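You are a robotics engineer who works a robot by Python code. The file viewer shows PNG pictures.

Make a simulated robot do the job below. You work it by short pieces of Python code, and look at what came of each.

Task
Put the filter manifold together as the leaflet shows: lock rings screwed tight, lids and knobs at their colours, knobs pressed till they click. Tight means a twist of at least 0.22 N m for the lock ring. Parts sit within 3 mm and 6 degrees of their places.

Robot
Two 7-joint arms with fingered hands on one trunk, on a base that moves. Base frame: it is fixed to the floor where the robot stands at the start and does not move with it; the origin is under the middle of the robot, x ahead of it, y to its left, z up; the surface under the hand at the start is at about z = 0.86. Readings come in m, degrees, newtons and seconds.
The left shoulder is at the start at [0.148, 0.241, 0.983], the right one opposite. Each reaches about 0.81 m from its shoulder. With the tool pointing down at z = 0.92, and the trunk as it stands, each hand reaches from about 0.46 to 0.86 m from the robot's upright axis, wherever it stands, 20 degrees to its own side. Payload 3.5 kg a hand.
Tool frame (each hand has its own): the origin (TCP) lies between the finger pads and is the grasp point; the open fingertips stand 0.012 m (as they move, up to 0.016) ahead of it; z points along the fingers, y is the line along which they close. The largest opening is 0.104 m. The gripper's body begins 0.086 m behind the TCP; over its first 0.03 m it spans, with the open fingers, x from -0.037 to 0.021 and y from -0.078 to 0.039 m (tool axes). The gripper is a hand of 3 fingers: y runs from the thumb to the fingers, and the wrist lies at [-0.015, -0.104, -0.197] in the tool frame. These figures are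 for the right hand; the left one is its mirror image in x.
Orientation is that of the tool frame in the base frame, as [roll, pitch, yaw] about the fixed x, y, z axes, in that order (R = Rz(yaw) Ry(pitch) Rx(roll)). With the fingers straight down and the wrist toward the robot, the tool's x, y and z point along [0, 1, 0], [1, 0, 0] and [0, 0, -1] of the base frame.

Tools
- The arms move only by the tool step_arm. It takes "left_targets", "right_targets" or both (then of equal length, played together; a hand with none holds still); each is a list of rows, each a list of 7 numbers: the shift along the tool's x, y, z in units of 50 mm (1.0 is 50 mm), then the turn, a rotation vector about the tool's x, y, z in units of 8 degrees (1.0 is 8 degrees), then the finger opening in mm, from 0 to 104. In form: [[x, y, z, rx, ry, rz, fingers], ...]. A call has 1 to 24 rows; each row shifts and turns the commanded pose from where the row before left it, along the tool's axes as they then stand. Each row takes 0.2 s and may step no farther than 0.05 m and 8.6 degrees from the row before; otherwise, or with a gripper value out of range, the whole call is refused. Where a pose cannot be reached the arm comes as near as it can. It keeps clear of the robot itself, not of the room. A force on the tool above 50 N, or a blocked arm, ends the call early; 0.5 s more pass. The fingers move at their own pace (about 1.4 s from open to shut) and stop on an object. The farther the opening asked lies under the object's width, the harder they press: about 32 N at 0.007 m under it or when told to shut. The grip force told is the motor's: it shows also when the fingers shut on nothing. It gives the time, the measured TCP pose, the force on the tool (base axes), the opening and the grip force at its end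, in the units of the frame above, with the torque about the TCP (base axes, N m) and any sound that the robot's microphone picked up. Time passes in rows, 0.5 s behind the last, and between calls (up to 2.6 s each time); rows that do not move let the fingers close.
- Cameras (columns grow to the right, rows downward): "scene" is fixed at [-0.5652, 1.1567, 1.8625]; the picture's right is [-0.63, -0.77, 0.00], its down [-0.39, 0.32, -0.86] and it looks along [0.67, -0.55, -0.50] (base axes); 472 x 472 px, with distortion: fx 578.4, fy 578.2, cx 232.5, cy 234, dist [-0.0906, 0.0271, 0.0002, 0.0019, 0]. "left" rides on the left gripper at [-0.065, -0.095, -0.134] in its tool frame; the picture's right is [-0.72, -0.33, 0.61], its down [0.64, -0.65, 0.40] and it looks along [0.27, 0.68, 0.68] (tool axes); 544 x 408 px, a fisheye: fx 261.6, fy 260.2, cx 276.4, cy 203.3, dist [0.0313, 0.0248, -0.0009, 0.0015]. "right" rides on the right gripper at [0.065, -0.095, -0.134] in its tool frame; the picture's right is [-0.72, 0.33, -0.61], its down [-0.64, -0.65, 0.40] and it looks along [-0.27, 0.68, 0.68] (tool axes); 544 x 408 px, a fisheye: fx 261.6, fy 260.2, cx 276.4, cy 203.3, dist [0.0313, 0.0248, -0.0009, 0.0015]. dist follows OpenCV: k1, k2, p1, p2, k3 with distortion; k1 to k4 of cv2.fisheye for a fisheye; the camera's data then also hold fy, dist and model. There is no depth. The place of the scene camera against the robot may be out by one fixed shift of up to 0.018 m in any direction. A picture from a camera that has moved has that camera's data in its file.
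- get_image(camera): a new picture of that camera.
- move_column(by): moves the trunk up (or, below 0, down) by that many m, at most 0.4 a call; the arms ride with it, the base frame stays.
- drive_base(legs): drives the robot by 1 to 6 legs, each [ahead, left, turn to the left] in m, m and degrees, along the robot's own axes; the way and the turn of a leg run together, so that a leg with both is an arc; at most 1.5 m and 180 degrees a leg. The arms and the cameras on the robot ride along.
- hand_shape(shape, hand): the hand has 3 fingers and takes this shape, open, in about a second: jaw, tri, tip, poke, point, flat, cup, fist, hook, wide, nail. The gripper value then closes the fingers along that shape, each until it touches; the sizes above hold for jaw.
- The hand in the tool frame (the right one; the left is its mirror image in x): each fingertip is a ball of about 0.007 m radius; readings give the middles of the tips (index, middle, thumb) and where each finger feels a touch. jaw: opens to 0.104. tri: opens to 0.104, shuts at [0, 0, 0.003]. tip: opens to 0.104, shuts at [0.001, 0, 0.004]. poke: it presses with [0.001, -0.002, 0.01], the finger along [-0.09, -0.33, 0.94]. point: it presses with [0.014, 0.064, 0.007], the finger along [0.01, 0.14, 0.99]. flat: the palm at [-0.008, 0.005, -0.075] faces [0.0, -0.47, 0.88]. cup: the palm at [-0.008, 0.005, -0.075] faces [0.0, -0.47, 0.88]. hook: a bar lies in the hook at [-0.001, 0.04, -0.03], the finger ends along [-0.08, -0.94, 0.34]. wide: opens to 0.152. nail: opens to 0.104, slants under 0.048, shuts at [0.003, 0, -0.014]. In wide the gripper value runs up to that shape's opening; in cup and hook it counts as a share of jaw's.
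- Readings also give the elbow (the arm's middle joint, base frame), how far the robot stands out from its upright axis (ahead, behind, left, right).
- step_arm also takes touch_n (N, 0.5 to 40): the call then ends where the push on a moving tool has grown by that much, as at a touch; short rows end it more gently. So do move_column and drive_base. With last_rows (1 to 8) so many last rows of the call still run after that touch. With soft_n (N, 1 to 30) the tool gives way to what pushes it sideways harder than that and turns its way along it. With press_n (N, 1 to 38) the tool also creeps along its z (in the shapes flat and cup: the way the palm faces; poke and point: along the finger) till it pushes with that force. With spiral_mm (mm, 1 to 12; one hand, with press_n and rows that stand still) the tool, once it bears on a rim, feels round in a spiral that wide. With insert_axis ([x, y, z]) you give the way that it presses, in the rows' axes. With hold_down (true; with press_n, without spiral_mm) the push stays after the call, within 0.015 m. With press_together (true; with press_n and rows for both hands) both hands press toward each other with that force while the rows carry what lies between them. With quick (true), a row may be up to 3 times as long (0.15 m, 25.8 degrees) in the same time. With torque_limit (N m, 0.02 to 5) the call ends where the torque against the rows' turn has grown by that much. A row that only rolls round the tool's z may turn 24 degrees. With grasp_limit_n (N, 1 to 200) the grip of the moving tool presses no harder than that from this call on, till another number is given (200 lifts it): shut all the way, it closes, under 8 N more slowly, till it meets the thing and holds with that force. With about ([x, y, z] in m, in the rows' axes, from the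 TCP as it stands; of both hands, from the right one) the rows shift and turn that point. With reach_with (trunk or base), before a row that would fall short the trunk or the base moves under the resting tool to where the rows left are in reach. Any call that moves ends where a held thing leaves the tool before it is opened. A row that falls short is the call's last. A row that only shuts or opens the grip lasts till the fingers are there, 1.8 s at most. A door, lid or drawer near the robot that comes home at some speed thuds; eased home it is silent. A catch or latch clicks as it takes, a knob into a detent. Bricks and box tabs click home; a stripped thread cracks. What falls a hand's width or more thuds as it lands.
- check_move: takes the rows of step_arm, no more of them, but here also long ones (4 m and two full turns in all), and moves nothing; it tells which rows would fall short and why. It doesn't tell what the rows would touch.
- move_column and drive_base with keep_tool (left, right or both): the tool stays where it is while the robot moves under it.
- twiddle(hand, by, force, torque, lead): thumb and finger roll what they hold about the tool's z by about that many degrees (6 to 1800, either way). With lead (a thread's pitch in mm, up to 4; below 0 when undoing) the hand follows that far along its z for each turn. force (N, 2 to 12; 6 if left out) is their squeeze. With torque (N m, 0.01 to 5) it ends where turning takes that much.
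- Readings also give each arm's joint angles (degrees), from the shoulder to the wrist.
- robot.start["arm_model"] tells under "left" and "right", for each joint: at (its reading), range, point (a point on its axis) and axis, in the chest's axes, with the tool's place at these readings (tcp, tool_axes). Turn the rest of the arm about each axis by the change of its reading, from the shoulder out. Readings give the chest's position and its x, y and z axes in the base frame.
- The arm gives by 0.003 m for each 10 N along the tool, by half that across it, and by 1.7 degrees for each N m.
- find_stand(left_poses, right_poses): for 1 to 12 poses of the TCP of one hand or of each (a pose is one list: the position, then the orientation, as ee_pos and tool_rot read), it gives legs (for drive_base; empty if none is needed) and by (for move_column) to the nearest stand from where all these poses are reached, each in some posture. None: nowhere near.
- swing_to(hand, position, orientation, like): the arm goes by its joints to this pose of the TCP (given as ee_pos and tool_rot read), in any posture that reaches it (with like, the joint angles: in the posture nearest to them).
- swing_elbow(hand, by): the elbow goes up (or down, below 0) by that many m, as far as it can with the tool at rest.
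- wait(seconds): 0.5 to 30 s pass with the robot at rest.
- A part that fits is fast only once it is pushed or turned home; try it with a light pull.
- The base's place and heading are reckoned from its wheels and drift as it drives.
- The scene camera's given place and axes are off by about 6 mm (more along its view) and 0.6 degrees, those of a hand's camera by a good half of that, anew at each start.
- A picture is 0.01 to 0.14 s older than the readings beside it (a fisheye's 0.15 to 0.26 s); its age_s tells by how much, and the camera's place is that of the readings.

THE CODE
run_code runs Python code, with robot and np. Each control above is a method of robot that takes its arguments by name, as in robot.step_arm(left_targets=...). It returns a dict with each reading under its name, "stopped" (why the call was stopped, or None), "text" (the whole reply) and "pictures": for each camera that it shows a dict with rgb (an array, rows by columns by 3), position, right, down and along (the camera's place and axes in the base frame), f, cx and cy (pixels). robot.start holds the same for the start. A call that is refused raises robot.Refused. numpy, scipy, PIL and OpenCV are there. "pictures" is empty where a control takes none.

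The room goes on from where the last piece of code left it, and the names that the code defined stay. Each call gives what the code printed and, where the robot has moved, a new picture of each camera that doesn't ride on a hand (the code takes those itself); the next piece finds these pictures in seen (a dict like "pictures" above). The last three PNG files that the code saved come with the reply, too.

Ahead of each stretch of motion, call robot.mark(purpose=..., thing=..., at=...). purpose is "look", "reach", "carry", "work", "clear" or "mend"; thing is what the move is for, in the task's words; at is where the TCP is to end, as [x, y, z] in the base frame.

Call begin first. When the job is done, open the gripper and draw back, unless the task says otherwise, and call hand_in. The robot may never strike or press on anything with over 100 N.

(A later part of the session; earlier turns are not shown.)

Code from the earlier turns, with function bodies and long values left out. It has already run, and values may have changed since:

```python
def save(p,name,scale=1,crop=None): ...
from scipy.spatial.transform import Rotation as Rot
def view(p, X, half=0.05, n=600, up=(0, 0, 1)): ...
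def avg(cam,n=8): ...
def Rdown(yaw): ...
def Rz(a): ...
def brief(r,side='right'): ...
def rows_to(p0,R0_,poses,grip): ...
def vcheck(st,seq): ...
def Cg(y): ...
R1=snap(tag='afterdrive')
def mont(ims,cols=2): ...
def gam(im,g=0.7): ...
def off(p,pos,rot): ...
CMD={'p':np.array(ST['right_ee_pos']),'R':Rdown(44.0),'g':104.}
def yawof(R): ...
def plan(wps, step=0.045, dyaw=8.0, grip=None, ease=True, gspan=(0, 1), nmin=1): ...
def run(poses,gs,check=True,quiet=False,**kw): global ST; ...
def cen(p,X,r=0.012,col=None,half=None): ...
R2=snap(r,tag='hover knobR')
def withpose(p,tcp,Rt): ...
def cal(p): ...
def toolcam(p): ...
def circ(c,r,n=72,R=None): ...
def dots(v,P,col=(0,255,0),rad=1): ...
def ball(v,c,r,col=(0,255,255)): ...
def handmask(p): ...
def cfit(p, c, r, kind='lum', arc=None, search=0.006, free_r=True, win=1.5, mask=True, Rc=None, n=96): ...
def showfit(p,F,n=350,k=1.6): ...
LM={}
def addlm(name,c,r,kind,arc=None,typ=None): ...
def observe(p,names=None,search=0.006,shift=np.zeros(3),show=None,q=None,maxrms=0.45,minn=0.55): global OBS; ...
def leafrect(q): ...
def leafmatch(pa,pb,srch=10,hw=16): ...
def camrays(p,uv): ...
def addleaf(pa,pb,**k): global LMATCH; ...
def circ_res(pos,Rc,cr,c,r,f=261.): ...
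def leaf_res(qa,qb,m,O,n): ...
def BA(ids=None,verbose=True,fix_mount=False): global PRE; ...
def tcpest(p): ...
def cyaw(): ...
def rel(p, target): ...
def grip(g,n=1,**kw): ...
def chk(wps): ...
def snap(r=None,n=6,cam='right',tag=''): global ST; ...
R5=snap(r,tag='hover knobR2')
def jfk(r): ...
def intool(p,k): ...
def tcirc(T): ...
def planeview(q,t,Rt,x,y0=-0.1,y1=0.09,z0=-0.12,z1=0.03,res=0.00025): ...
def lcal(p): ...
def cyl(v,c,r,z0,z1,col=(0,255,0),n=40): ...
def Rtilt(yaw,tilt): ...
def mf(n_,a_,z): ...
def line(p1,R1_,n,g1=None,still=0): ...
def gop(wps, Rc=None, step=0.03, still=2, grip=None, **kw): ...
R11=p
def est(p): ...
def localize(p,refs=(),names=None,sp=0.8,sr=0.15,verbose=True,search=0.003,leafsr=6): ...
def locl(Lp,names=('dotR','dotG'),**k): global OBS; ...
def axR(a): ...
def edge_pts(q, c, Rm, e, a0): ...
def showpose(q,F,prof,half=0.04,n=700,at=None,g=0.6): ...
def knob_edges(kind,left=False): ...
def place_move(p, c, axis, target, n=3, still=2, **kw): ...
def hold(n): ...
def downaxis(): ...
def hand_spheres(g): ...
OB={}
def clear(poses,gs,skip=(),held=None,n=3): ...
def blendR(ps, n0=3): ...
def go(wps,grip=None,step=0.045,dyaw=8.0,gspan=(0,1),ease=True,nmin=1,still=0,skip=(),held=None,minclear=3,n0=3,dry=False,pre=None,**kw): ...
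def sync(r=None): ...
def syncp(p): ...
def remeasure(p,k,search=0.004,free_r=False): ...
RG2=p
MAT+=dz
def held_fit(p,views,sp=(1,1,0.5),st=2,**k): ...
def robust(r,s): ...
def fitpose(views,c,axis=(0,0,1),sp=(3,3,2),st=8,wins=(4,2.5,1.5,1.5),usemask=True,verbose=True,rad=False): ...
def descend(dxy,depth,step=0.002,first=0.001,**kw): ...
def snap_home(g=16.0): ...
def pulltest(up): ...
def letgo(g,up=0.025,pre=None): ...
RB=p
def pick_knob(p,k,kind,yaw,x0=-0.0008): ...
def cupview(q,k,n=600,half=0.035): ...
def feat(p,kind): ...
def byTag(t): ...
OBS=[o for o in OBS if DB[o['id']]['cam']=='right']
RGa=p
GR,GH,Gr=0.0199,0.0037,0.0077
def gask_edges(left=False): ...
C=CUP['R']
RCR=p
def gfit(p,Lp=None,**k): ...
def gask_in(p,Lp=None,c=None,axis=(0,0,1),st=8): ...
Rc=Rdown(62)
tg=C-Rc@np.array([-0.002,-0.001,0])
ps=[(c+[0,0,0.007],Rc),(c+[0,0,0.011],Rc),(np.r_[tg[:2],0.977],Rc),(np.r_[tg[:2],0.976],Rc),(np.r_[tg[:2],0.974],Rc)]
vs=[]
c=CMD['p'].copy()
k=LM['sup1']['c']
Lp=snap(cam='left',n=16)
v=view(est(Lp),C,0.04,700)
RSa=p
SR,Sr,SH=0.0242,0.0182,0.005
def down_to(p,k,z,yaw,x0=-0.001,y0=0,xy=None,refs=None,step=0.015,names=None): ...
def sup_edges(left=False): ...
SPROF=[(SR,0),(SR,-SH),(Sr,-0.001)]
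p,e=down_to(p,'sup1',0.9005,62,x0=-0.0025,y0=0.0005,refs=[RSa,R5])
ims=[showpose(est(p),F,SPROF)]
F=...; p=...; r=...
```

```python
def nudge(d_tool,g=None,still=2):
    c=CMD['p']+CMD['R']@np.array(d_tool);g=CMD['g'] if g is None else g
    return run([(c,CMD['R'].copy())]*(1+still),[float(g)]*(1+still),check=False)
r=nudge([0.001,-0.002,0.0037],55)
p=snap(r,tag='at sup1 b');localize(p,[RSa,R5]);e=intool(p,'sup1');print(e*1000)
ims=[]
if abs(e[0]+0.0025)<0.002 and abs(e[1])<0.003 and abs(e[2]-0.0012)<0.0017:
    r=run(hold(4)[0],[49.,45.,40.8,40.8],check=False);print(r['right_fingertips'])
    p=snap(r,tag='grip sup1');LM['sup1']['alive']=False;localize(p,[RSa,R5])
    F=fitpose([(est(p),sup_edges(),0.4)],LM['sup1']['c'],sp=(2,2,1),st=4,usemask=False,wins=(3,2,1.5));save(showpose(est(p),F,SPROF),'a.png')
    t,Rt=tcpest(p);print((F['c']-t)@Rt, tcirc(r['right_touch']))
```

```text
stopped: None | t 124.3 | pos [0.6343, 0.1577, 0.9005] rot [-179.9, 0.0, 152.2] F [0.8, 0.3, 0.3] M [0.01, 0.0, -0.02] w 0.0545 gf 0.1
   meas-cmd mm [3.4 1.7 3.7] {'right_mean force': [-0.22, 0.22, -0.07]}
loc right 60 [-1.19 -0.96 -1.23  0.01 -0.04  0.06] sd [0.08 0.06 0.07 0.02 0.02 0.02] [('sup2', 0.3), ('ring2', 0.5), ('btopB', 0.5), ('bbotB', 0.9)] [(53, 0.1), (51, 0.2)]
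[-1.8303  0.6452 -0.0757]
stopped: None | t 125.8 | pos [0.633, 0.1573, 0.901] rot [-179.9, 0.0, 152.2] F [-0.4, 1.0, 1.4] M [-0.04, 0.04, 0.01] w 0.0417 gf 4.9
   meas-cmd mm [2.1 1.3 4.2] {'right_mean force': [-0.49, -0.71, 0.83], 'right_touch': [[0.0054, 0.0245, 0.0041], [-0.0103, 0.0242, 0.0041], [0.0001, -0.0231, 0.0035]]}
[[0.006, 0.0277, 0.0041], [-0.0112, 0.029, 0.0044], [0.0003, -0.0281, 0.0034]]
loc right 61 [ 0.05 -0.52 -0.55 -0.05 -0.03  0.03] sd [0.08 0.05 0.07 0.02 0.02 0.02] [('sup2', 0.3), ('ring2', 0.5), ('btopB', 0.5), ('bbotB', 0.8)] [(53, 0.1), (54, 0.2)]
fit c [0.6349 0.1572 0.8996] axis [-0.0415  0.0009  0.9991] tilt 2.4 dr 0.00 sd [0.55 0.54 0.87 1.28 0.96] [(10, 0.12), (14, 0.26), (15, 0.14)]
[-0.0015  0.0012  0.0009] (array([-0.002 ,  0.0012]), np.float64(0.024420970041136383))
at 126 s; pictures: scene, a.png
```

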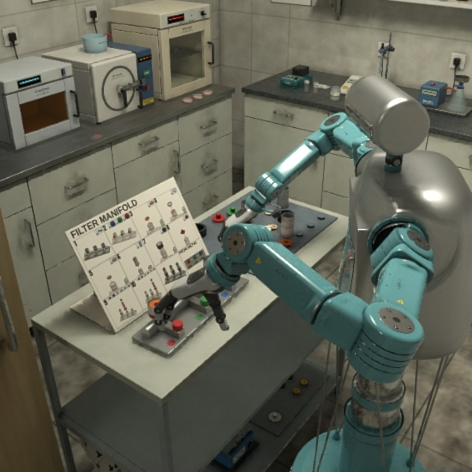

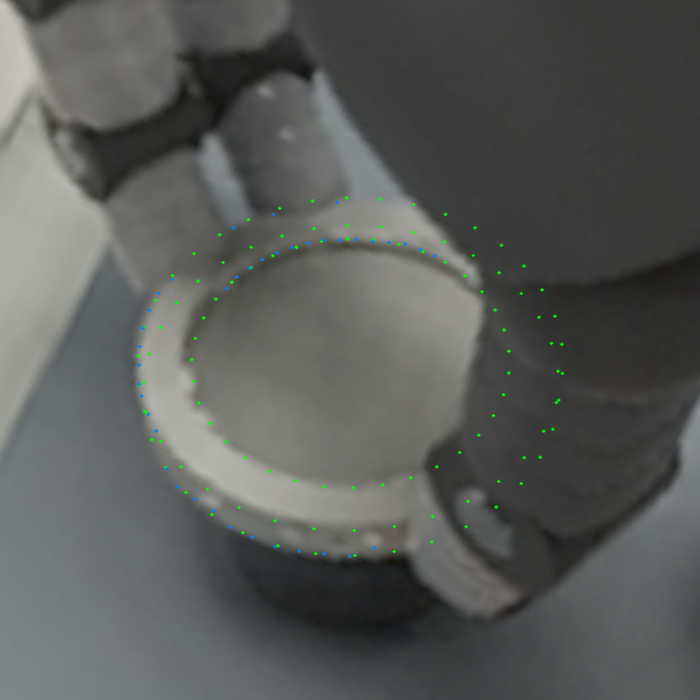

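```python
OB['sup1']=[*LM['sup1']['c'][:2],0.016,0.86,0.891]
t,Rt=tcpest(p);HELD=(np.array([-0.0018,0.001,0.001]),np.array([0,0,-1.]));syncp(p)
tg=C-Rdown(62)@HELD[0]+[0,0,0.043];print(tg)
robot.mark(purpose='carry',thing='white support',at=[tg[0],tg[1],0.962])
hs=np.array([[-0.002+0.02*np.cos(a),0.001+0.02*np.sin(a),0.005,0.005] for a in np.arange(8)*np.pi/4]+[[-0.002,0.001,0.029,0.005]])
c=CMD['p'].copy()
ps,gs=plan([(c[0],c[1],0.938,62)],step=0.014,ease=False);r=run(ps,gs)
r=go([(c[0]-0.008,c[1]+0.015,0.985,62),(0.585,0.25,1.02,62),(0.52,0.43,1.03,62),(tg[0]+0.002,tg[1]-0.008,1.022,62),(*tg,62)],still=2,held=hs,skip=['sup1'])
p=snap(r,tag='hover supR');localize(p,[RCR,R11,R1]);Lp=snap(cam='left',n=10);LN=['dotG','btopG','bbotG','btopR','bbotR'];locl(Lp,LN)
print(tcirc(r['right_touch']),r['right_fingertips'])
F=held_fit(p,[(est(p),sup_edges(),0.4)],sp=(1.5,1.5,0.7),st=4,usemask=False,wins=(3,2,1.5))
t,Rt=tcpest(p);print((F['c']-t)@Rt,(F['c']-C)*1000)
vs=[showpose(est(q),F,SPROF+[(0.005,-0.03)],0.05,at=F['c']-[0,0,0.02]) for q in (p,Lp)]
for v in vs: dots(v,circ(C,0.0243,36),(255,255,0))
save(mont(vs),'a.png');save(view(avg('scene'),F['c']-[0,0,0.02],0.06,600),'b.png')
```

```text
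[0.4873 0.5504 0.999 ]
stopped: None | t 126.9 | pos [0.6336, 0.1586, 0.939] rot [-180.0, 0.1, 152.2] F [-0.1, 0.4, -0.5] M [-0.01, -0.01, 0.01] w 0.0425 gf 7.5
   meas-cmd mm [0.6 1.8 1. ] {'right_touch': [[0.004, 0.0237, 0.005], [-0.0104, 0.0232, 0.0041], [-0.0003, -0.0229, 0.0042]]}
rows 12 clearance {'cupR': (9.5, 11, 28)}
stopped: None | t 129.9 | pos [0.4895, 0.5509, 0.9973] rot [-180.0, 0.1, 152.2] F [1.1, -0.8, 0.3] M [-0.02, -0.03, 0.02] w 0.0425 gf 8.3
   meas-cmd mm [ 2.2  0.5 -1.7] {'right_mean force': [0.24, 0.41, -0.2], 'right_touch': [[0.0043, 0.0243, 0.0049], [-0.0099, 0.0238, 0.0037], [-0.0002, -0.0233, 0.0042]]}
loc right 62 [-0.46  0.35  0.7   0.02  0.21  0.06] sd [0.09 0.12 0.16 0.06 0.05 0.03] [('dotR', 0.4), ('dotG', 0.7), ('btopR', 0.8), ('bbotR', 1.5), ('btopG', 0.9), ('bbotG', 1.0)] [(18, 0.1), (16, 0.2)]
loc left 63 [-0.02  0.14  0.37  0.03  0.03  0.01] sd [0.52 0.71 0.66 0.06 0.06 0.06] [('dotG', 0.4), ('btopG', 0.7), ('bbotG', 0.5), ('btopR', 0.4), ('bbotR', 0.3)] [(23, 0.1)]
(array([-0.002 ,  0.0009]), np.float64(0.024247118463479107)) [[0.006, 0.0286, 0.0037], [-0.0112, 0.029, 0.0044], [0.0004, -0.027, 0.0025]]
fit c [0.4914 0.551  0.997 ] axis [-0.0718  0.0008  0.9974] tilt 4.1 dr 0.00 sd [0.4  0.39 0.63 1.26 0.88] [(12, 0.26), (15, 0.16), (19, 0.19)]
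[-0.0023  0.0009  0.001 ] [ 2.1133  0.5345 42.027 ]
at 130 s; pictures: scene, a.png, b.png
```

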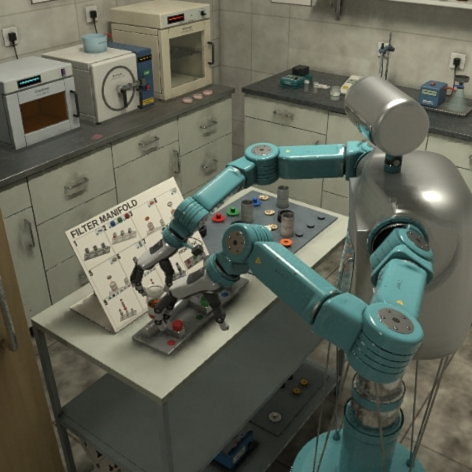

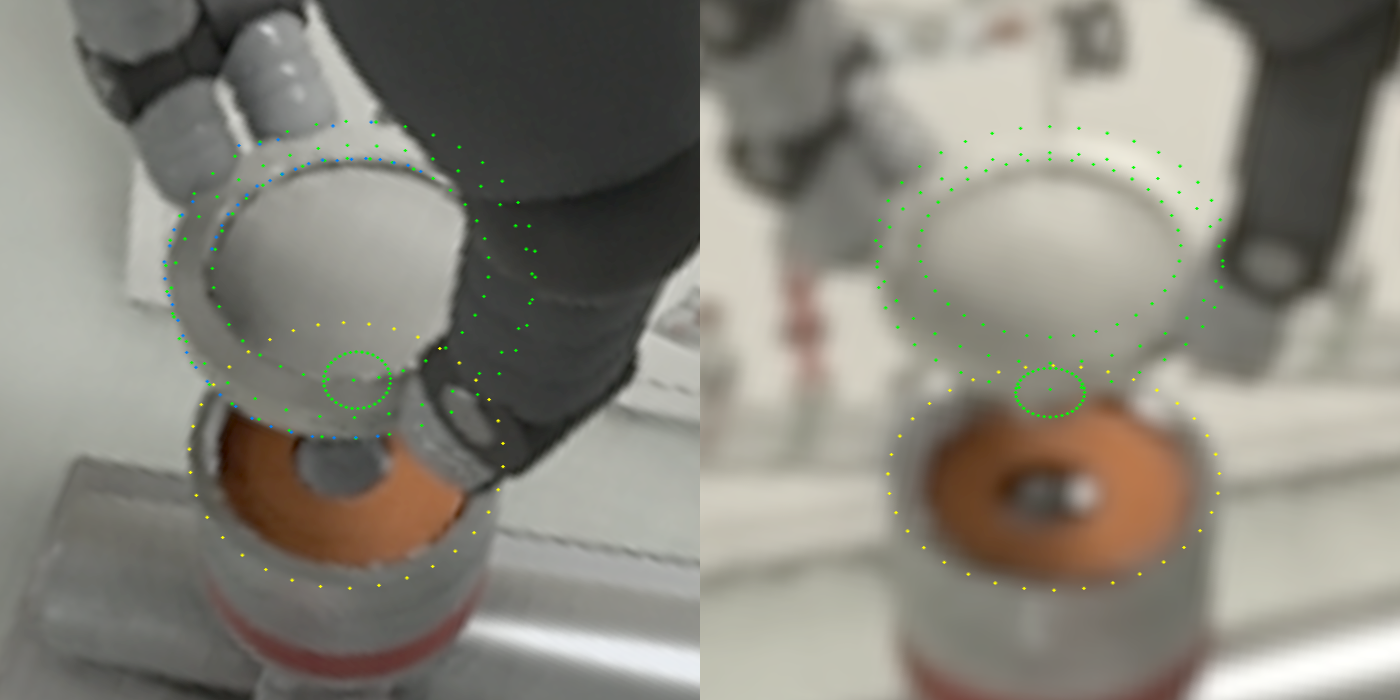

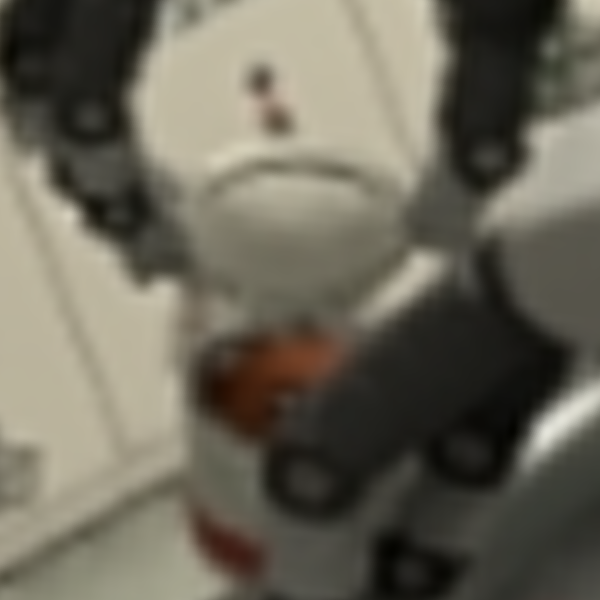

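```python
a=np.array([-0.035,0.007,1]);a/=np.linalg.norm(a);HELD=((F['c']-t)@Rt,a@Rt)
r=place_move(p,F['c'],a,C+[0,0,0.0245])
p=snap(r,tag='above supR');localize(p,[RCR,R11,R1])
t,Rt=tcpest(p);e=t+Rt@HELD[0]-C;print('err',e*1000,Rt@HELD[1])
if np.abs(e[:2]).max()<0.0022:
    r=descend(-e[:2]*np.where(np.abs(e[:2])>0.0007,1.0,0),0.024,step=0.003,touch_n=3.5)
    p=snap(r,tag='at supR');localize(p,[RCR,R11,R1]);t,Rt=tcpest(p);print('pos',(t+Rt@HELD[0]-C)*1000)
Lp=snap(cam='left',n=10);locl(Lp,LN)
F=held_fit(p,[(est(p),sup_edges(),0.4)],sp=(1.5,1.5,0.7),st=4,usemask=False,wins=(3,2,1.5))
vs=[showpose(est(q),F,SPROF,0.045,at=C) for q in (p,Lp)]
for v in vs: dots(v,circ(C,0.0243,36),(255,255,0))
save(mont(vs),'a.png')
```

```text
stopped: None | t 131.0 | pos [0.4868, 0.5508, 0.9806] rot [-179.3, -1.5, 152.0] F [-0.2, 0.1, -0.5] M [0.01, 0.0, -0.02] w 0.0425 gf 8.2
   meas-cmd mm [ 1.6  0.9 -1. ] {'right_mean force': [-0.32, 0.04, -0.23], 'right_touch': [[0.0046, 0.0243, 0.0041], [-0.0092, 0.0241, 0.0037], [-0.0004, -0.0233, 0.0043]]}
loc right 64 [ 0.16 -0.5  -0.14  0.11  0.22  0.15] sd [0.08 0.11 0.19 0.06 0.06 0.03] [('dotR', 0.5), ('dotG', 0.9), ('btopR', 0.9), ('bbotR', 1.0)] [(19, 0.2), (17, 0.1)]
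err [ 0.0084 -0.4099 24.4081] [-0.0045  0.0032  1.    ]
stopped: stopped in row 8 (right hand): the force on the tool changed by as much as was asked; the commanded pose now lies on the row's line, as far along as the tool got | t 133.2 | pos [0.4859, 0.5514, 0.9634] rot [-179.4, -1.5, 152.0] F [0.5, 0.5, 1.7] M [0.0, 0.01, 0.01] w 0.0424 gf 8.3
   meas-cmd mm [0.7 1.5 5.8] {'right_touch': [[0.0048, 0.0241, 0.005], [-0.0093, 0.023, 0.0037], [-0.0001, -0.0224, 0.0041]], 'stopped in row 8 (right hand)': "the force on the tool changed by as much as was asked; the commanded pose now lies on the row's line, as far along as the tool got"}
sunk 17.2
loc right 65 [0.53 0.32 0.84 0.05 0.3  0.19] sd [0.06 0.09 0.17 0.04 0.05 0.03] [('dotR', 0.6), ('dotG', 1.0), ('btopR', 0.8), ('bbotR', 0.6)] [(17, 0.1), (17, 0.1)]
pos [-0.5276  1.0132  8.1886]
loc left 66 [-0.11  0.26  0.12 -0.02  0.02  0.05] sd [0.56 0.73 0.67 0.06 0.07 0.07] [('dotG', 0.6), ('btopG', 0.6), ('bbotG', 0.5), ('btopR', 0.5), ('bbotR', 0.3)] [(10, 0.2)]
fit c [0.489  0.5511 0.9632] axis [-0.0216 -0.0082  0.9997] tilt 1.3 dr 0.00 sd [0.38 0.39 0.64 1.22 0.81] [(13, 0.23), (15, 0.17), (20, 0.15)]
at 133 s; pictures: scene, a.png
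```

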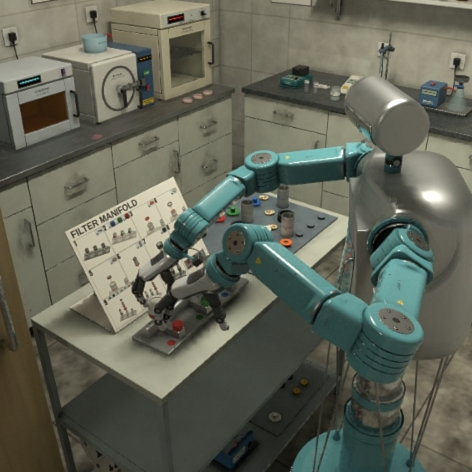

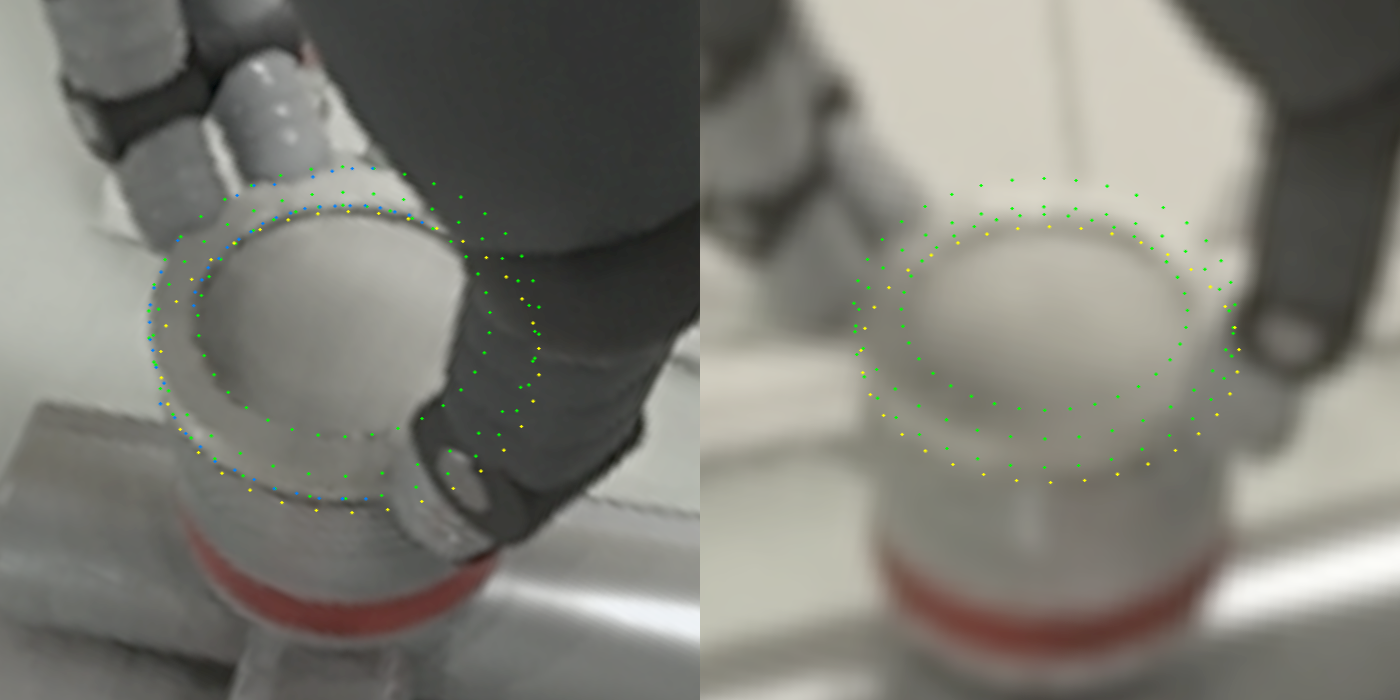

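```python
z0=tcpest(p)[0][2]
r=run(*hold(5),check=False,press_n=5)
p=snap(r,tag='at supR 2');localize(p,[RCR,R11,R1]);t,Rt=tcpest(p);print('sunk',(z0-t[2])*1000,'pos',(t+Rt@HELD[0]-C)*1000)
F=held_fit(p,[(est(p),sup_edges(),0.4)],sp=(1.5,1.5,0.7),st=4,usemask=False,wins=(3,2,1.5));print((F['c']-C)*1000)
v=view(est(p),C,0.035,800);v['rgb']=gam(v,0.6);Sv=view(avg('scene'),C+[0.004,-0.003,-0.005],0.05,800)
save(mont([v,Sv]),'a.png')
```

```text
stopped: None | t 134.7 | pos [0.4861, 0.5527, 0.9631] rot [-179.4, -1.5, 152.0] F [0.4, -0.4, 4.2] M [-0.04, 0.04, -0.02] w 0.0431 gf 9.9
   meas-cmd mm [ 0.2  1.3 -0.3] {'right_mean force': [0.2, -1.05, 3.81], 'right_touch': [[0.0035, 0.0236, 0.0059], [-0.011, 0.0233, 0.003], [-0.0006, -0.0234, 0.0037]]}
loc right 67 [-0.09 -0.66  0.29  0.1   0.24  0.1 ] sd [0.06 0.09 0.17 0.04 0.05 0.03] [('dotR', 0.6), ('dotG', 0.8), ('btopR', 1.0), ('bbotR', 0.6)] [(17, 0.1), (17, 0.1)]
sunk 0.8514576053395562 pos [-0.9415  1.3286  7.3394]
fit c [0.4893 0.5517 0.9624] axis [-0.0389 -0.003   0.9992] tilt 2.2 dr 0.00 sd [0.38 0.39 0.64 1.3  0.93] [(13, 0.34), (15, 0.16), (18, 0.23)]
[-0.0205  1.239   7.4387]
at 135 s; pictures: scene, a.png
```

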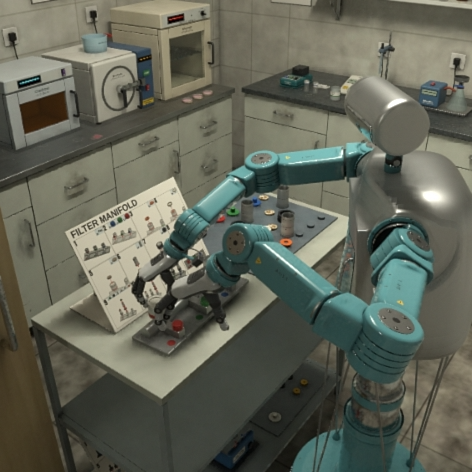

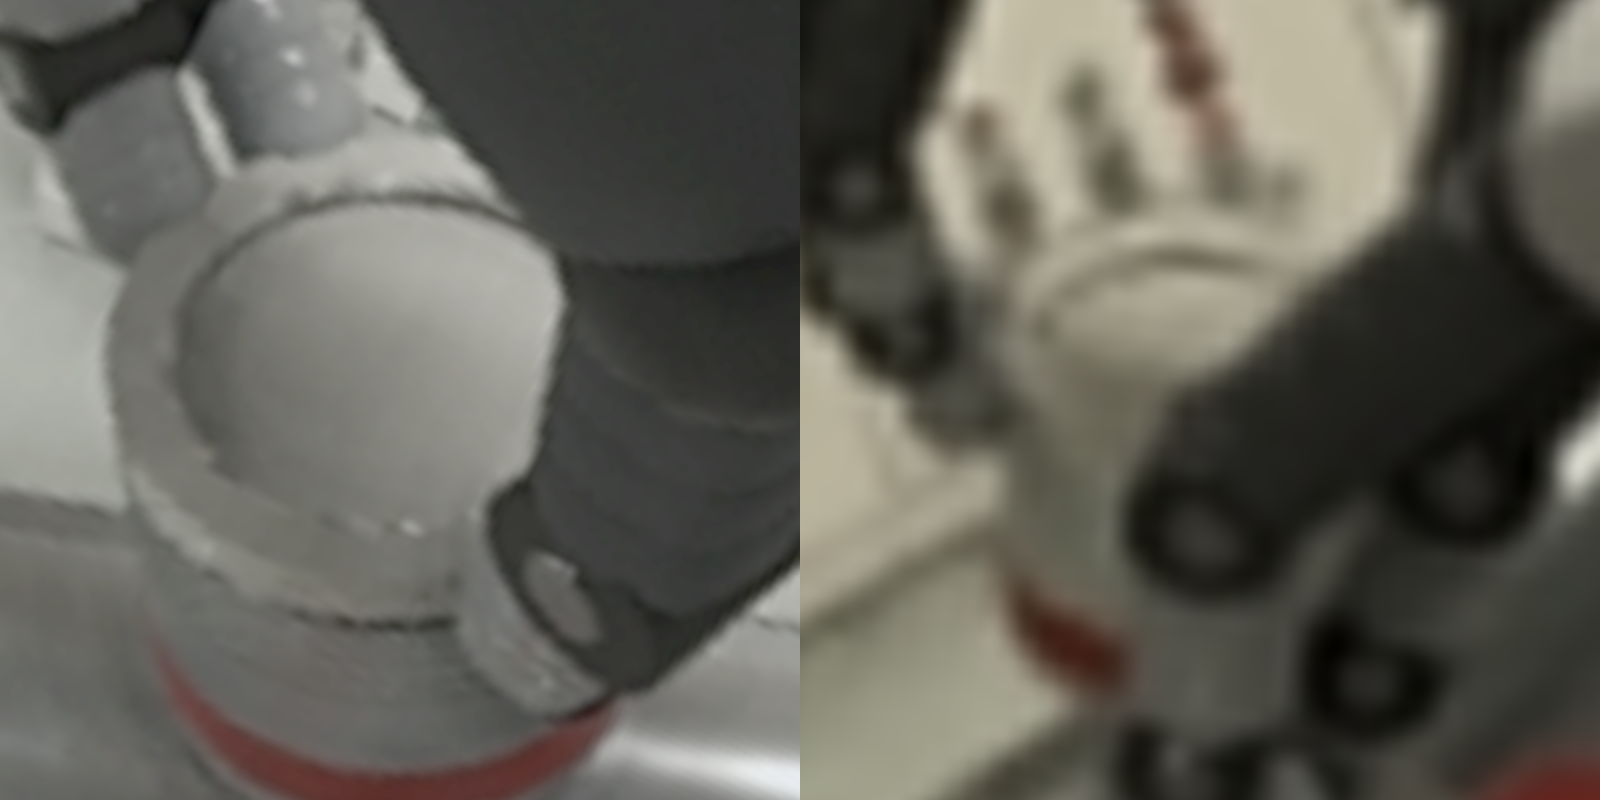

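```python
robot.mark(purpose='clear',thing='white support',at=[0.486,0.551,0.995])
r=letgo(56,up=0.03,pre=[48.,56.])
p=snap(r,tag='released supR');localize(p,[RCR,R11,R1]);syncp(p)
F=fitpose([(est(p),[('c',SR,0,200,80,'any'),('c',SR,-SH,-25,60,'any'),('c',Sr,-0.001,200,70,'lum',-1)],0.4)],C+[0,0,0.007],sp=(1.5,1.5,1.5),st=4,usemask=False,wins=(3,2,1.5));print((F['c']-C)*1000)
vs=[showpose(est(p),F,SPROF,0.035,600),gam(view(est(RB),[0.702,-0.053,0.868],0.03,600)),gam(view(est(RG2),[0.787,-0.121,0.868],0.03,600))]
save(mont(vs,3),'a.png')
```

```text
stopped: None | t 136.8 | pos [0.4849, 0.5528, 0.9923] rot [-179.3, -1.5, 152.0] F [-0.4, 0.4, -0.6] M [0.01, 0.04, 0.02] w 0.0558 gf 0.1
   meas-cmd mm [-1.1 -0.2  1.5] {}
loc right 68 [ 1.    0.08 -3.5   0.36  0.27  0.17] sd [0.08 0.14 0.21 0.07 0.06 0.03] [('dotR', 0.5), ('dotG', 0.7), ('btopR', 0.6), ('bbotR', 0.8)] [(19, 0.1), (17, 0.1)]
fit c [0.4893 0.5513 0.9626] axis [-0.0261 -0.0385  0.9989] tilt 2.7 dr 0.00 sd [0.52 0.47 1.06 1.26 1.13] [(19, 0.26), (19, 0.16), (16, 0.18)]
[0.0232 0.8373 7.6463]
at 137 s; pictures: scene, a.png
```

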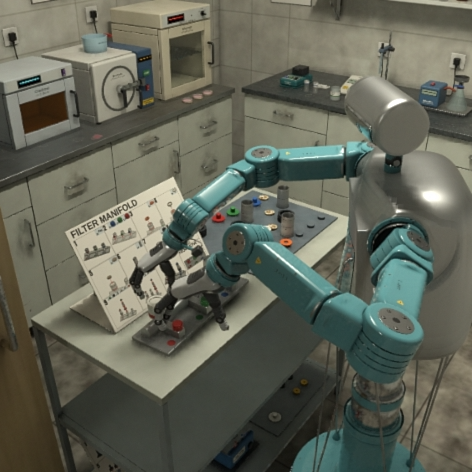

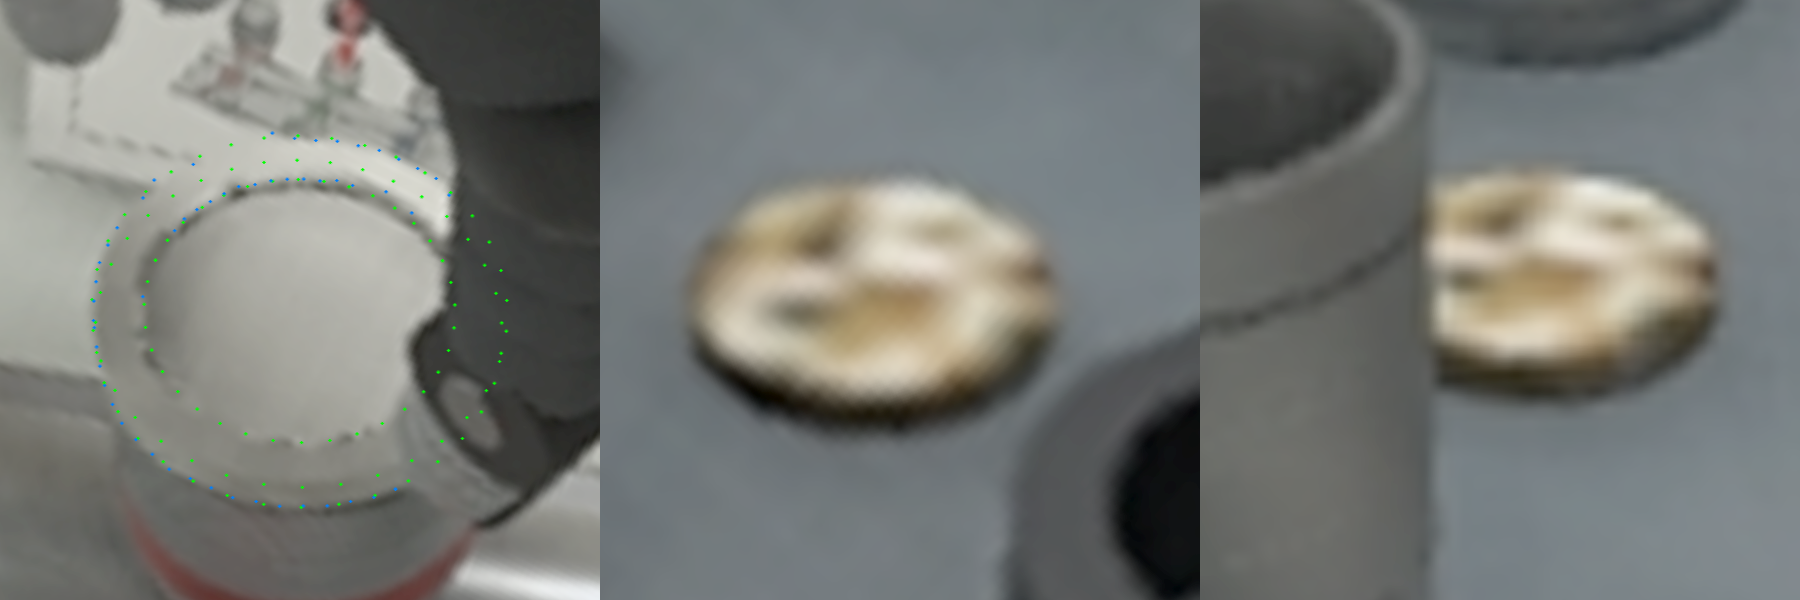

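```python
OB['cupR'][4]=0.9635
F=cfit(est(RB),[0.702,-0.053,0.870],0.0177,'orange',(180,100),0.004);print(F['c'],F['r'],F['rms'])
addlm('brass1',F['c'],0.0177,'orange',(180,100));OB['brass1'][:2]=F['c'][:2];k=LM['brass1']['c']
robot.mark(purpose='reach',thing='brass disc',at=[k[0],k[1],0.872])
r=robot.hand_shape(shape='nail',hand='right');ST=r;brief(r);print(r['right_fingertips']);sync();CMD['g']=r['right_grip_width']*1000
pn=snap(r,tag='nail open')
tg=k-Rdown(53)@np.array([0.003,0,0])
r=go([(0.52,0.44,1.01,60),(0.62,0.2,1.005,56),(0.69,0.0,0.995,53),(tg[0],tg[1]+0.004,0.96,53),(tg[0],tg[1],0.935,53),(tg[0],tg[1],0.912,53)],grip=46,still=2,gspan=(0.0,0.5))
print(r['right_fingertips'])
p=snap(r,tag='hover brass1');localize(p,[R5,R2,RGa]);save(p,'r.png',2);print(intool(p,'brass1'));F=remeasure(p,'brass1',free_r=True)
save(mont([planeview(toolcam(pn),np.zeros(3),np.eye(3),0.012),planeview(toolcam(p),np.zeros(3),np.eye(3),0.012)]),'a.png')
```

```text
[ 0.6997 -0.0519  0.87  ] 0.017848304937032083 0.2652763992617721
stopped: None | t 137.7 | pos [0.4847, 0.553, 0.9921] rot [-179.3, -1.5, 152.0] F [-0.9, -0.2, 0.6] M [0.0, -0.04, -0.01] w 0.0933 gf 0.1
[[0.0011, 0.0551, 0.004], [-0.0091, -0.0033, -0.0458], [0.0003, -0.0583, 0.001]]
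rows 17 clearance {'fun1': (14.4, 16, 11)}
stopped: None | t 141.9 | pos [0.7039, -0.0554, 0.9092] rot [179.6, -0.5, 143.1] F [0.1, 0.1, 0.3] M [0.03, -0.02, 0.0] w 0.0444 gf 0.0
   meas-cmd mm [ 1.8 -1.7 -2.8] {'right_mean force': [0.09, 0.28, -0.5]}
[[0.001, 0.0292, -0.0138], [-0.0089, -0.0042, -0.0468], [-0.0007, -0.0294, -0.0137]]
loc right 70 [-0.38 -0.12 -2.2  -0.03  0.05 -0.09] sd [0.1  0.08 0.09 0.05 0.05 0.04] [('gask2', 0.7), ('gask3', 0.9), ('sup2', 0.4), ('sup3', 1.1), ('ring1', 1.5), ('ring2', 0.4), ('ring3', 1.1), ('brass1', 6.9)] []
[0.0049 0.0004 0.0371]
brass1 shift mm [-0.3 -3.   0. ] rms 0.22 n 0.68 r 17.97
at 142 s; pictures: scene, r.png, a.png
```

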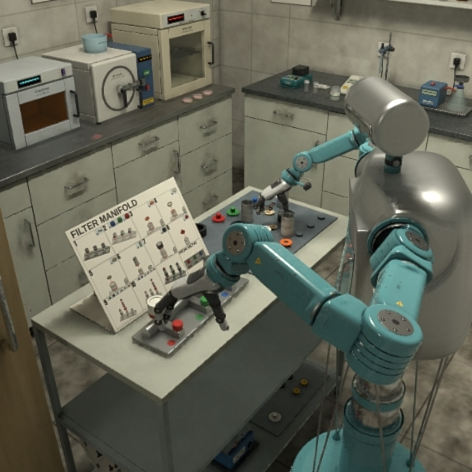

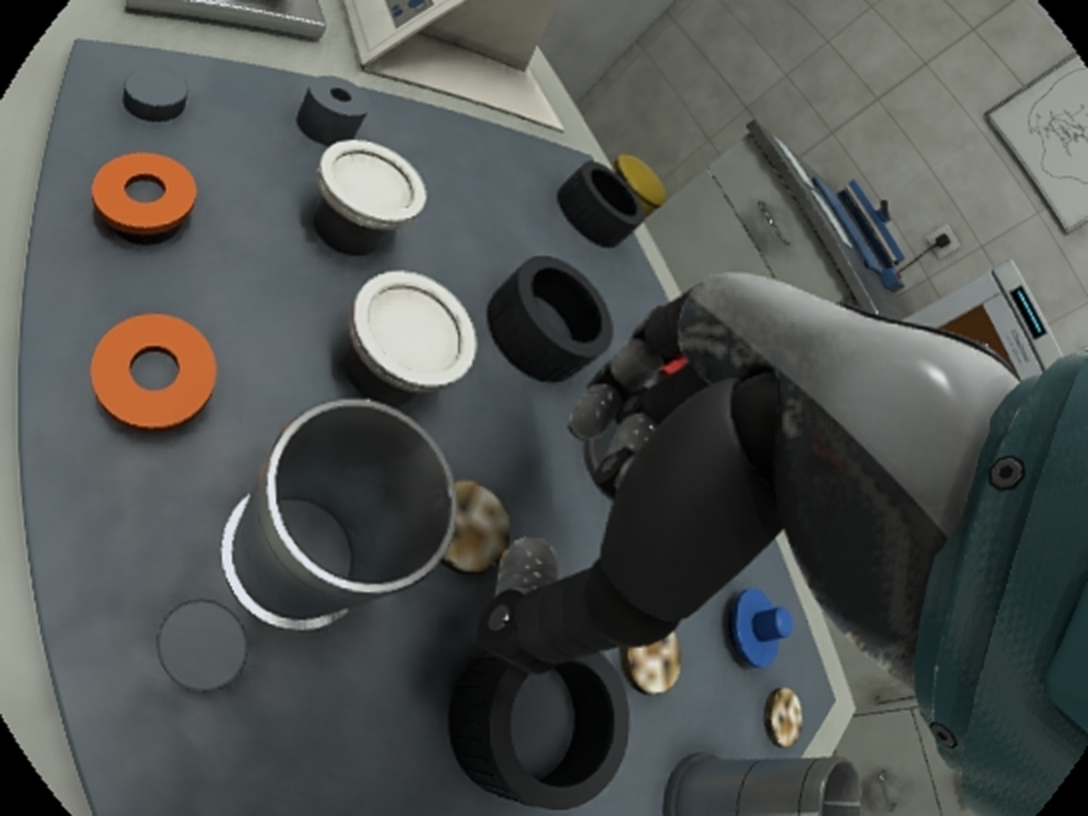

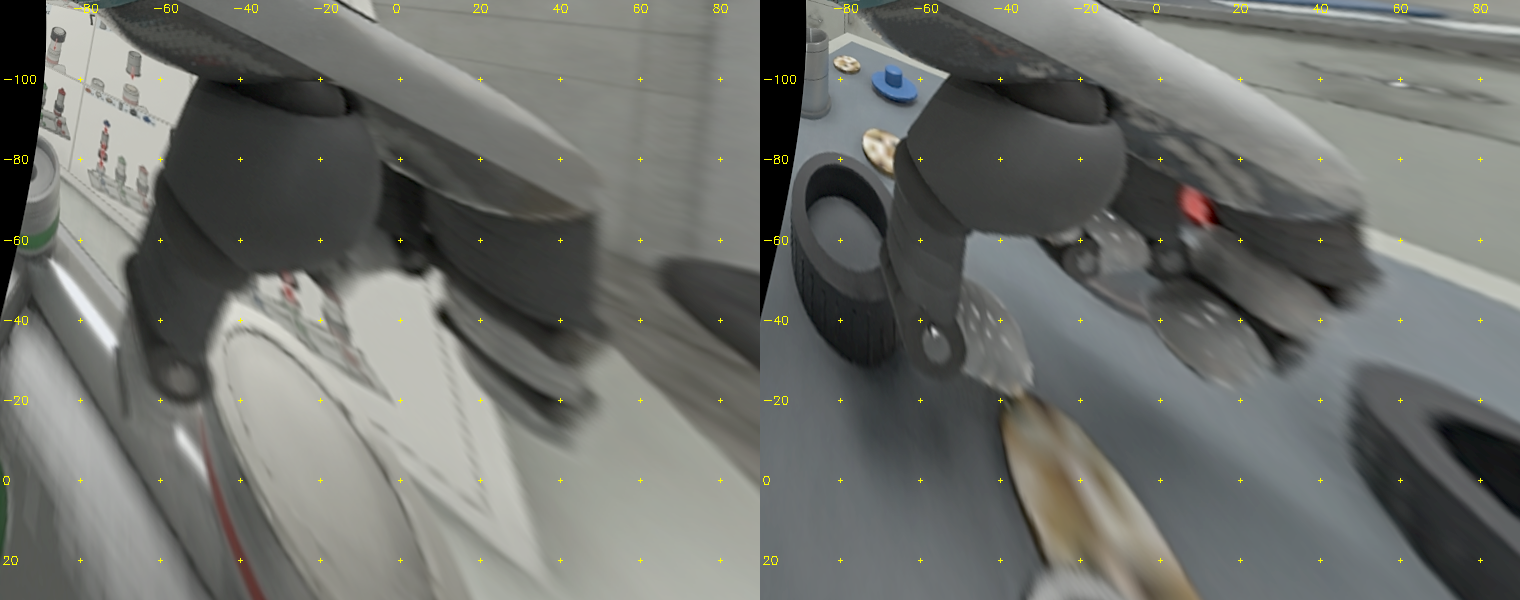

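```python
RBa=p
OBS=[o for o in OBS if o['lm']!='brass1'];LM['brass1']['alive']=False
localize(p,[R5,R2,RGa])
BRr,BRh=0.0176,0.004
F=fitpose([(est(p),[('c',BRr,0,180,100,'any')],0.4)],[0.6995,-0.0545,MAT+BRh],sp=(2,2,0.1),st=0.3,usemask=False,rad=True);LM['brass1']['c']=F['c'];OB['brass1'][:2]=F['c'][:2]
v1=showpose(est(p),F,[(BRr+F['dr'],0),(BRr+F['dr'],-BRh)],0.03)
FH=0.075;FR=0.0195
Ff=fitpose([(est(p),[('c',FR,FH,0,180,'any'),('c',0.0228,0.003,0,100,'any')],0.4),(est(RB),[('c',FR,FH,180,90,'any'),('s',FR,0.01,0.07,-1,'any'),('s',FR,0.01,0.07,1,'any'),('c',0.0228,0,0,80,'any')],0.4)],[0.634,-0.065,MAT],sp=(2,2,0.3),st=0.3,usemask=False,wins=(6,4,2.5,1.5))
FPROF=[(FR,FH),(0.0228,0),(0.0228,0.003)]
save(mont([v1,showpose(est(p),Ff,FPROF,0.06,at=Ff['c']+[0,0,0.04]),showpose(est(RB),Ff,FPROF,0.06,at=Ff['c']+[0,0,0.04]),gam(view(est(RG2),[0.797,-0.023,0.905],0.06,700))]),'a.png')
SHAPE='nail';_hs=hand_spheres
def hand_spheres(g):
    S=_hs(g)
    if SHAPE=='nail' and g<55:
        h=g/2000+0.0065
        S=np.vstack([[(0.001,h,-0.0138,0.007),(0.002,h+0.014,-0.026,0.009),(0.003,0.05,-0.047,0.01),(0.003,0.03,-0.068,0.013),(-0.009,-0.004,-0.047,0.008),(-0.009,0.015,-0.04,0.01),(-0.011,0.035,-0.05,0.011),(0,-h,-0.0137,0.008),(0,-h-0.011,-0.022,0.009),(0,-h-0.0235,-0.030,0.011),(0,-0.053,-0.055,0.012),(0,-0.035,-0.082,0.023)],S[14:]])
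    return S
OB['fun1'][:3]=[*Ff['c'][:2],0.0198]
k=LM['brass1']['c']
def yawscan(k,z,g,ys,skip):
    c0=dict(CMD)
    for y in ys:
        CMD['p']=np.array([k[0],k[1],z+0.04]);CMD['R']=Rdown(y);CMD['g']=g
        print(y,clear([(np.array([k[0],k[1],z]),Rdown(y))],[g],skip=skip))
    CMD.update(c0)
yawscan(k,0.860,46,range(48,66,3),['brass1'])
```

```text
loc right 70 [-0.35 -0.39 -2.26  0.03  0.13 -0.07] sd [0.09 0.08 0.1  0.05 0.05 0.04] [('gask2', 0.5), ('gask3', 0.5), ('sup2', 0.4), ('sup3', 0.8), ('ring1', 1.4), ('ring2', 0.4), ('ring3', 1.4)] []
fit c [ 0.6997 -0.055   0.87  ] axis [0.0001 0.0003 1.    ] tilt 0.0 dr -0.13 sd [0.32 0.19 0.1  0.3  0.3 ] [(29, 0.25)]
fit c [ 0.635  -0.0643  0.8653] axis [-0.0183 -0.0081  0.9998] tilt 1.1 dr -0.00 sd [0.11 0.18 0.15 0.14 0.09] [(59, 0.18), (27, 0.29), (26, 0.35), (6, 0.47), (43, 0.5), (25, 0.2)]
48 {'fun1': (1.7, 0, 11), 'ring3': (15.8, 0, 9)}
51 {'fun1': (3.4, 0, 11), 'ring3': (13.0, 0, 9)}
54 {'ring3': (10.2, 0, 9), 'fun1': (5.2, 0, 11)}
57 {'ring3': (7.5, 0, 9), 'fun1': (7.0, 0, 11)}
60 {'ring3': (4.7, 0, 9), 'fun1': (8.8, 0, 11)}
63 {'ring3': (2.0, 0, 9), 'fun1': (10.6, 0, 11)}
at 142 s; pictures: a.png
```

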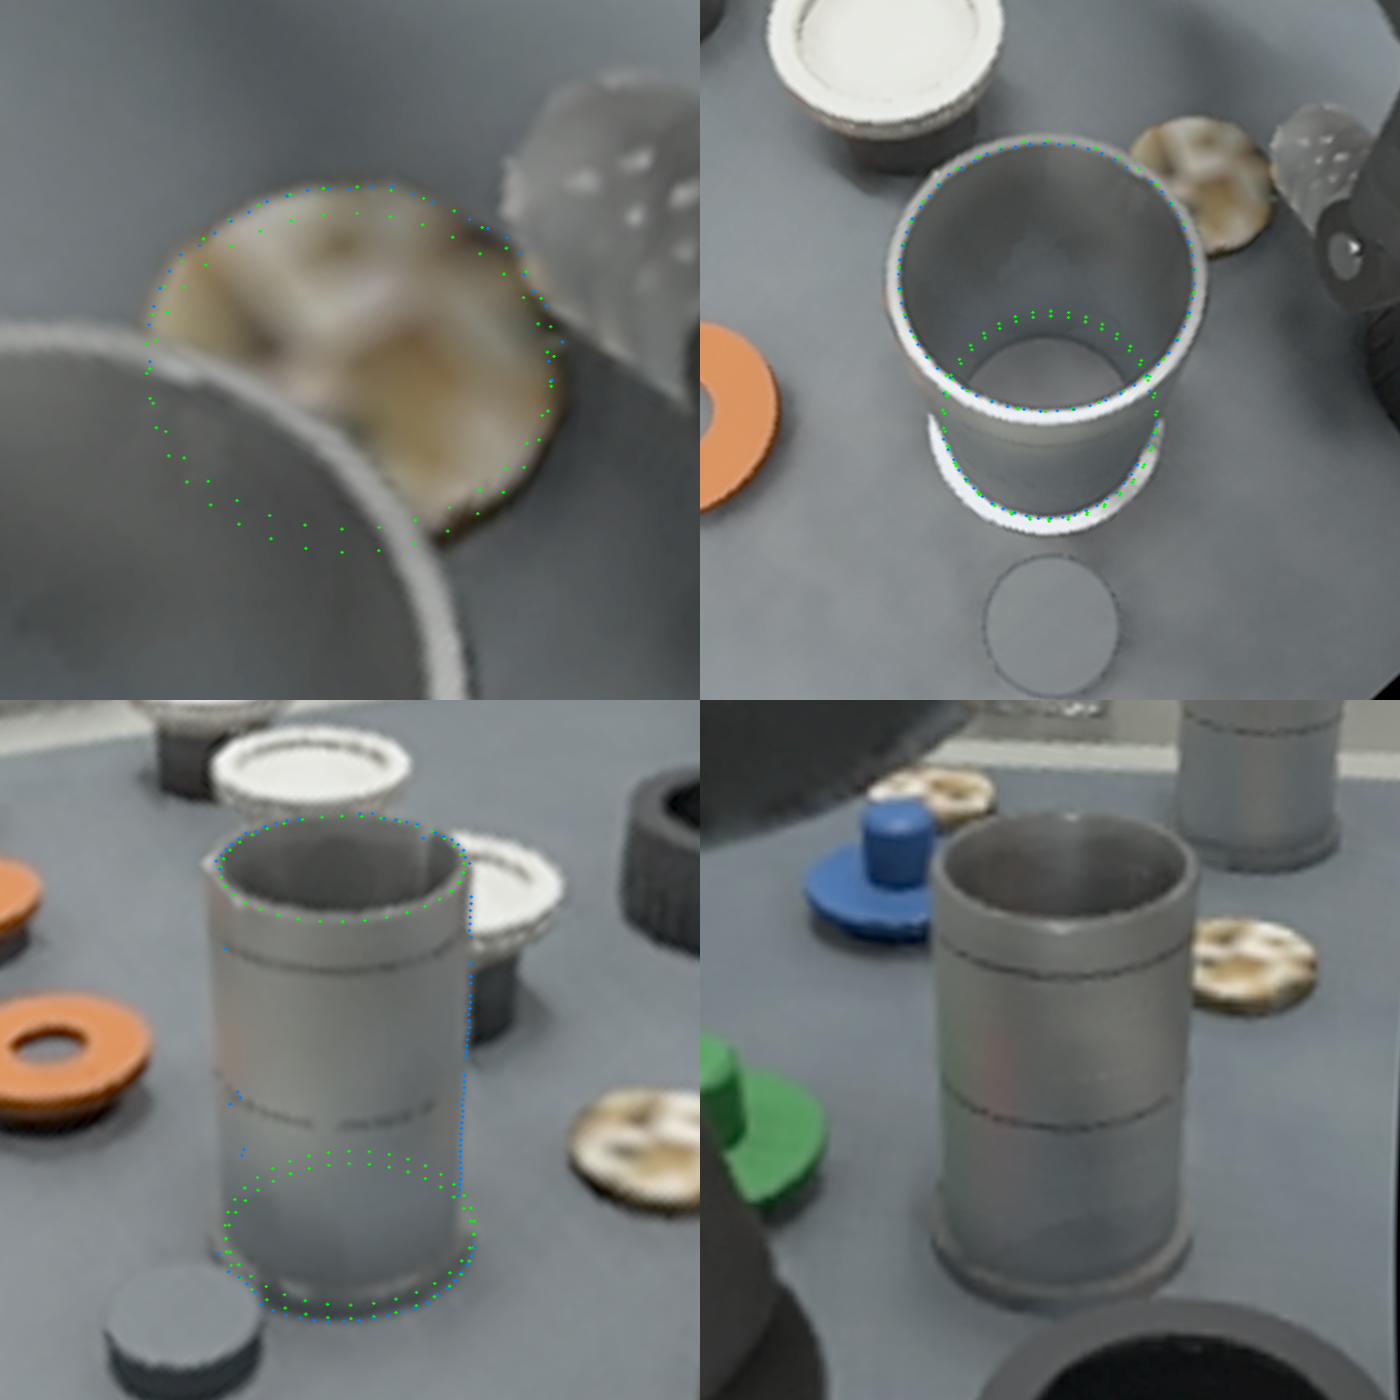

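```python
OB['fun1'][:3]=[0.6338,-0.0648,0.021]
for k_ in ('fun2','fun3'): OB[k_][2]=0.022
BRr=0.0178
LM['brass1']['c']=np.array([0.6995,-0.0556,MAT+BRh])
def halfsync(p,w=0.6):
    t,Rt=tcpest(p);CMD['p']=CMD['p']+w*(t-CMD['p']);CMD['R']=Rot.from_rotvec(0.8*Rot.from_matrix(Rt@CMD['R'].T).as_rotvec()).as_matrix()@CMD['R']
def down_to(p,k,z,yaw,x0=-0.001,y0=0,xy=None,refs=None,step=0.015,names=None,w=0.7,grip=None,minclear=3):
    if xy is None:
        F=remeasure(p,k);assert F and F['rms']<0.4;xy=F['c'][:2]
    halfsync(p,w);tg=np.r_[xy,z]-Rdown(yaw)@[x0,y0,0];zm=CMD['p'][2]-0.45*(CMD['p'][2]-z)
    r=go([(tg[0],tg[1],zm,yaw),(*tg,yaw)],step=step,skip=[k],still=2,n0=2,grip=grip,minclear=minclear)
    p=snap(r,tag='at '+k);localize(p,refs or [],names)
    t,Rt=tcpest(p);print('part in tool (mm)',((np.r_[xy,z]-t)@Rt*1000).round(1));return p,(np.r_[xy,z]-t)@Rt
p,e=down_to(p,'brass1',0.866,58,x0=0.0007,xy=LM['brass1']['c'][:2],refs=[])
def brass_edges(): return [('c',BRr,0,200,85,'any'),('c',BRr,-BRh,-10,70,'any')]
BPROF=[(BRr,0),(BRr,-BRh)]
F=fitpose([(est(p),brass_edges(),0.4)],LM['brass1']['c'],sp=(2,2,0.2),st=0.5,usemask=False)
t,Rt=tcpest(p);print((F['c']-t)@Rt*1000)
save(showpose(est(p),F,BPROF,0.045),'a.png')
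```

```text
rows 4 clearance {'fun1': (8.7, 3, 11), 'ring3': (5.6, 3, 9)}
stopped: None | t 143.1 | pos [0.7015, -0.0546, 0.8647] rot [-179.9, 0.5, 147.8] F [0.7, 0.1, -0.5] M [0.01, 0.04, -0.01] w 0.0444 gf 0.2
   meas-cmd mm [ 1.4  1.4 -1.3] {'right_mean force': [0.24, 0.17, -0.42]}
loc right 71 [-1.25 -0.93  0.24  0.1   0.25  0.03] sd [0.08 0.07 0.07 0.03 0.04 0.04] [('gask2', 0.4), ('gask3', 0.7), ('sup2', 0.3), ('sup3', 0.8), ('ring1', 1.4), ('ring2', 0.6), ('ring3', 0.7)] []
part in tool (mm) [ 0.6 -0.5 -1.1]
fit c [ 0.6996 -0.0549  0.87  ] axis [-0.0005  0.0003  1.    ] tilt 0.0 dr -0.00 sd [0.25 0.36 0.2  0.49 0.45] [(12, 0.31), (8, 0.53)]
[ 0.8897  0.1266 -5.0687]
at 143 s; pictures: scene, a.png
```

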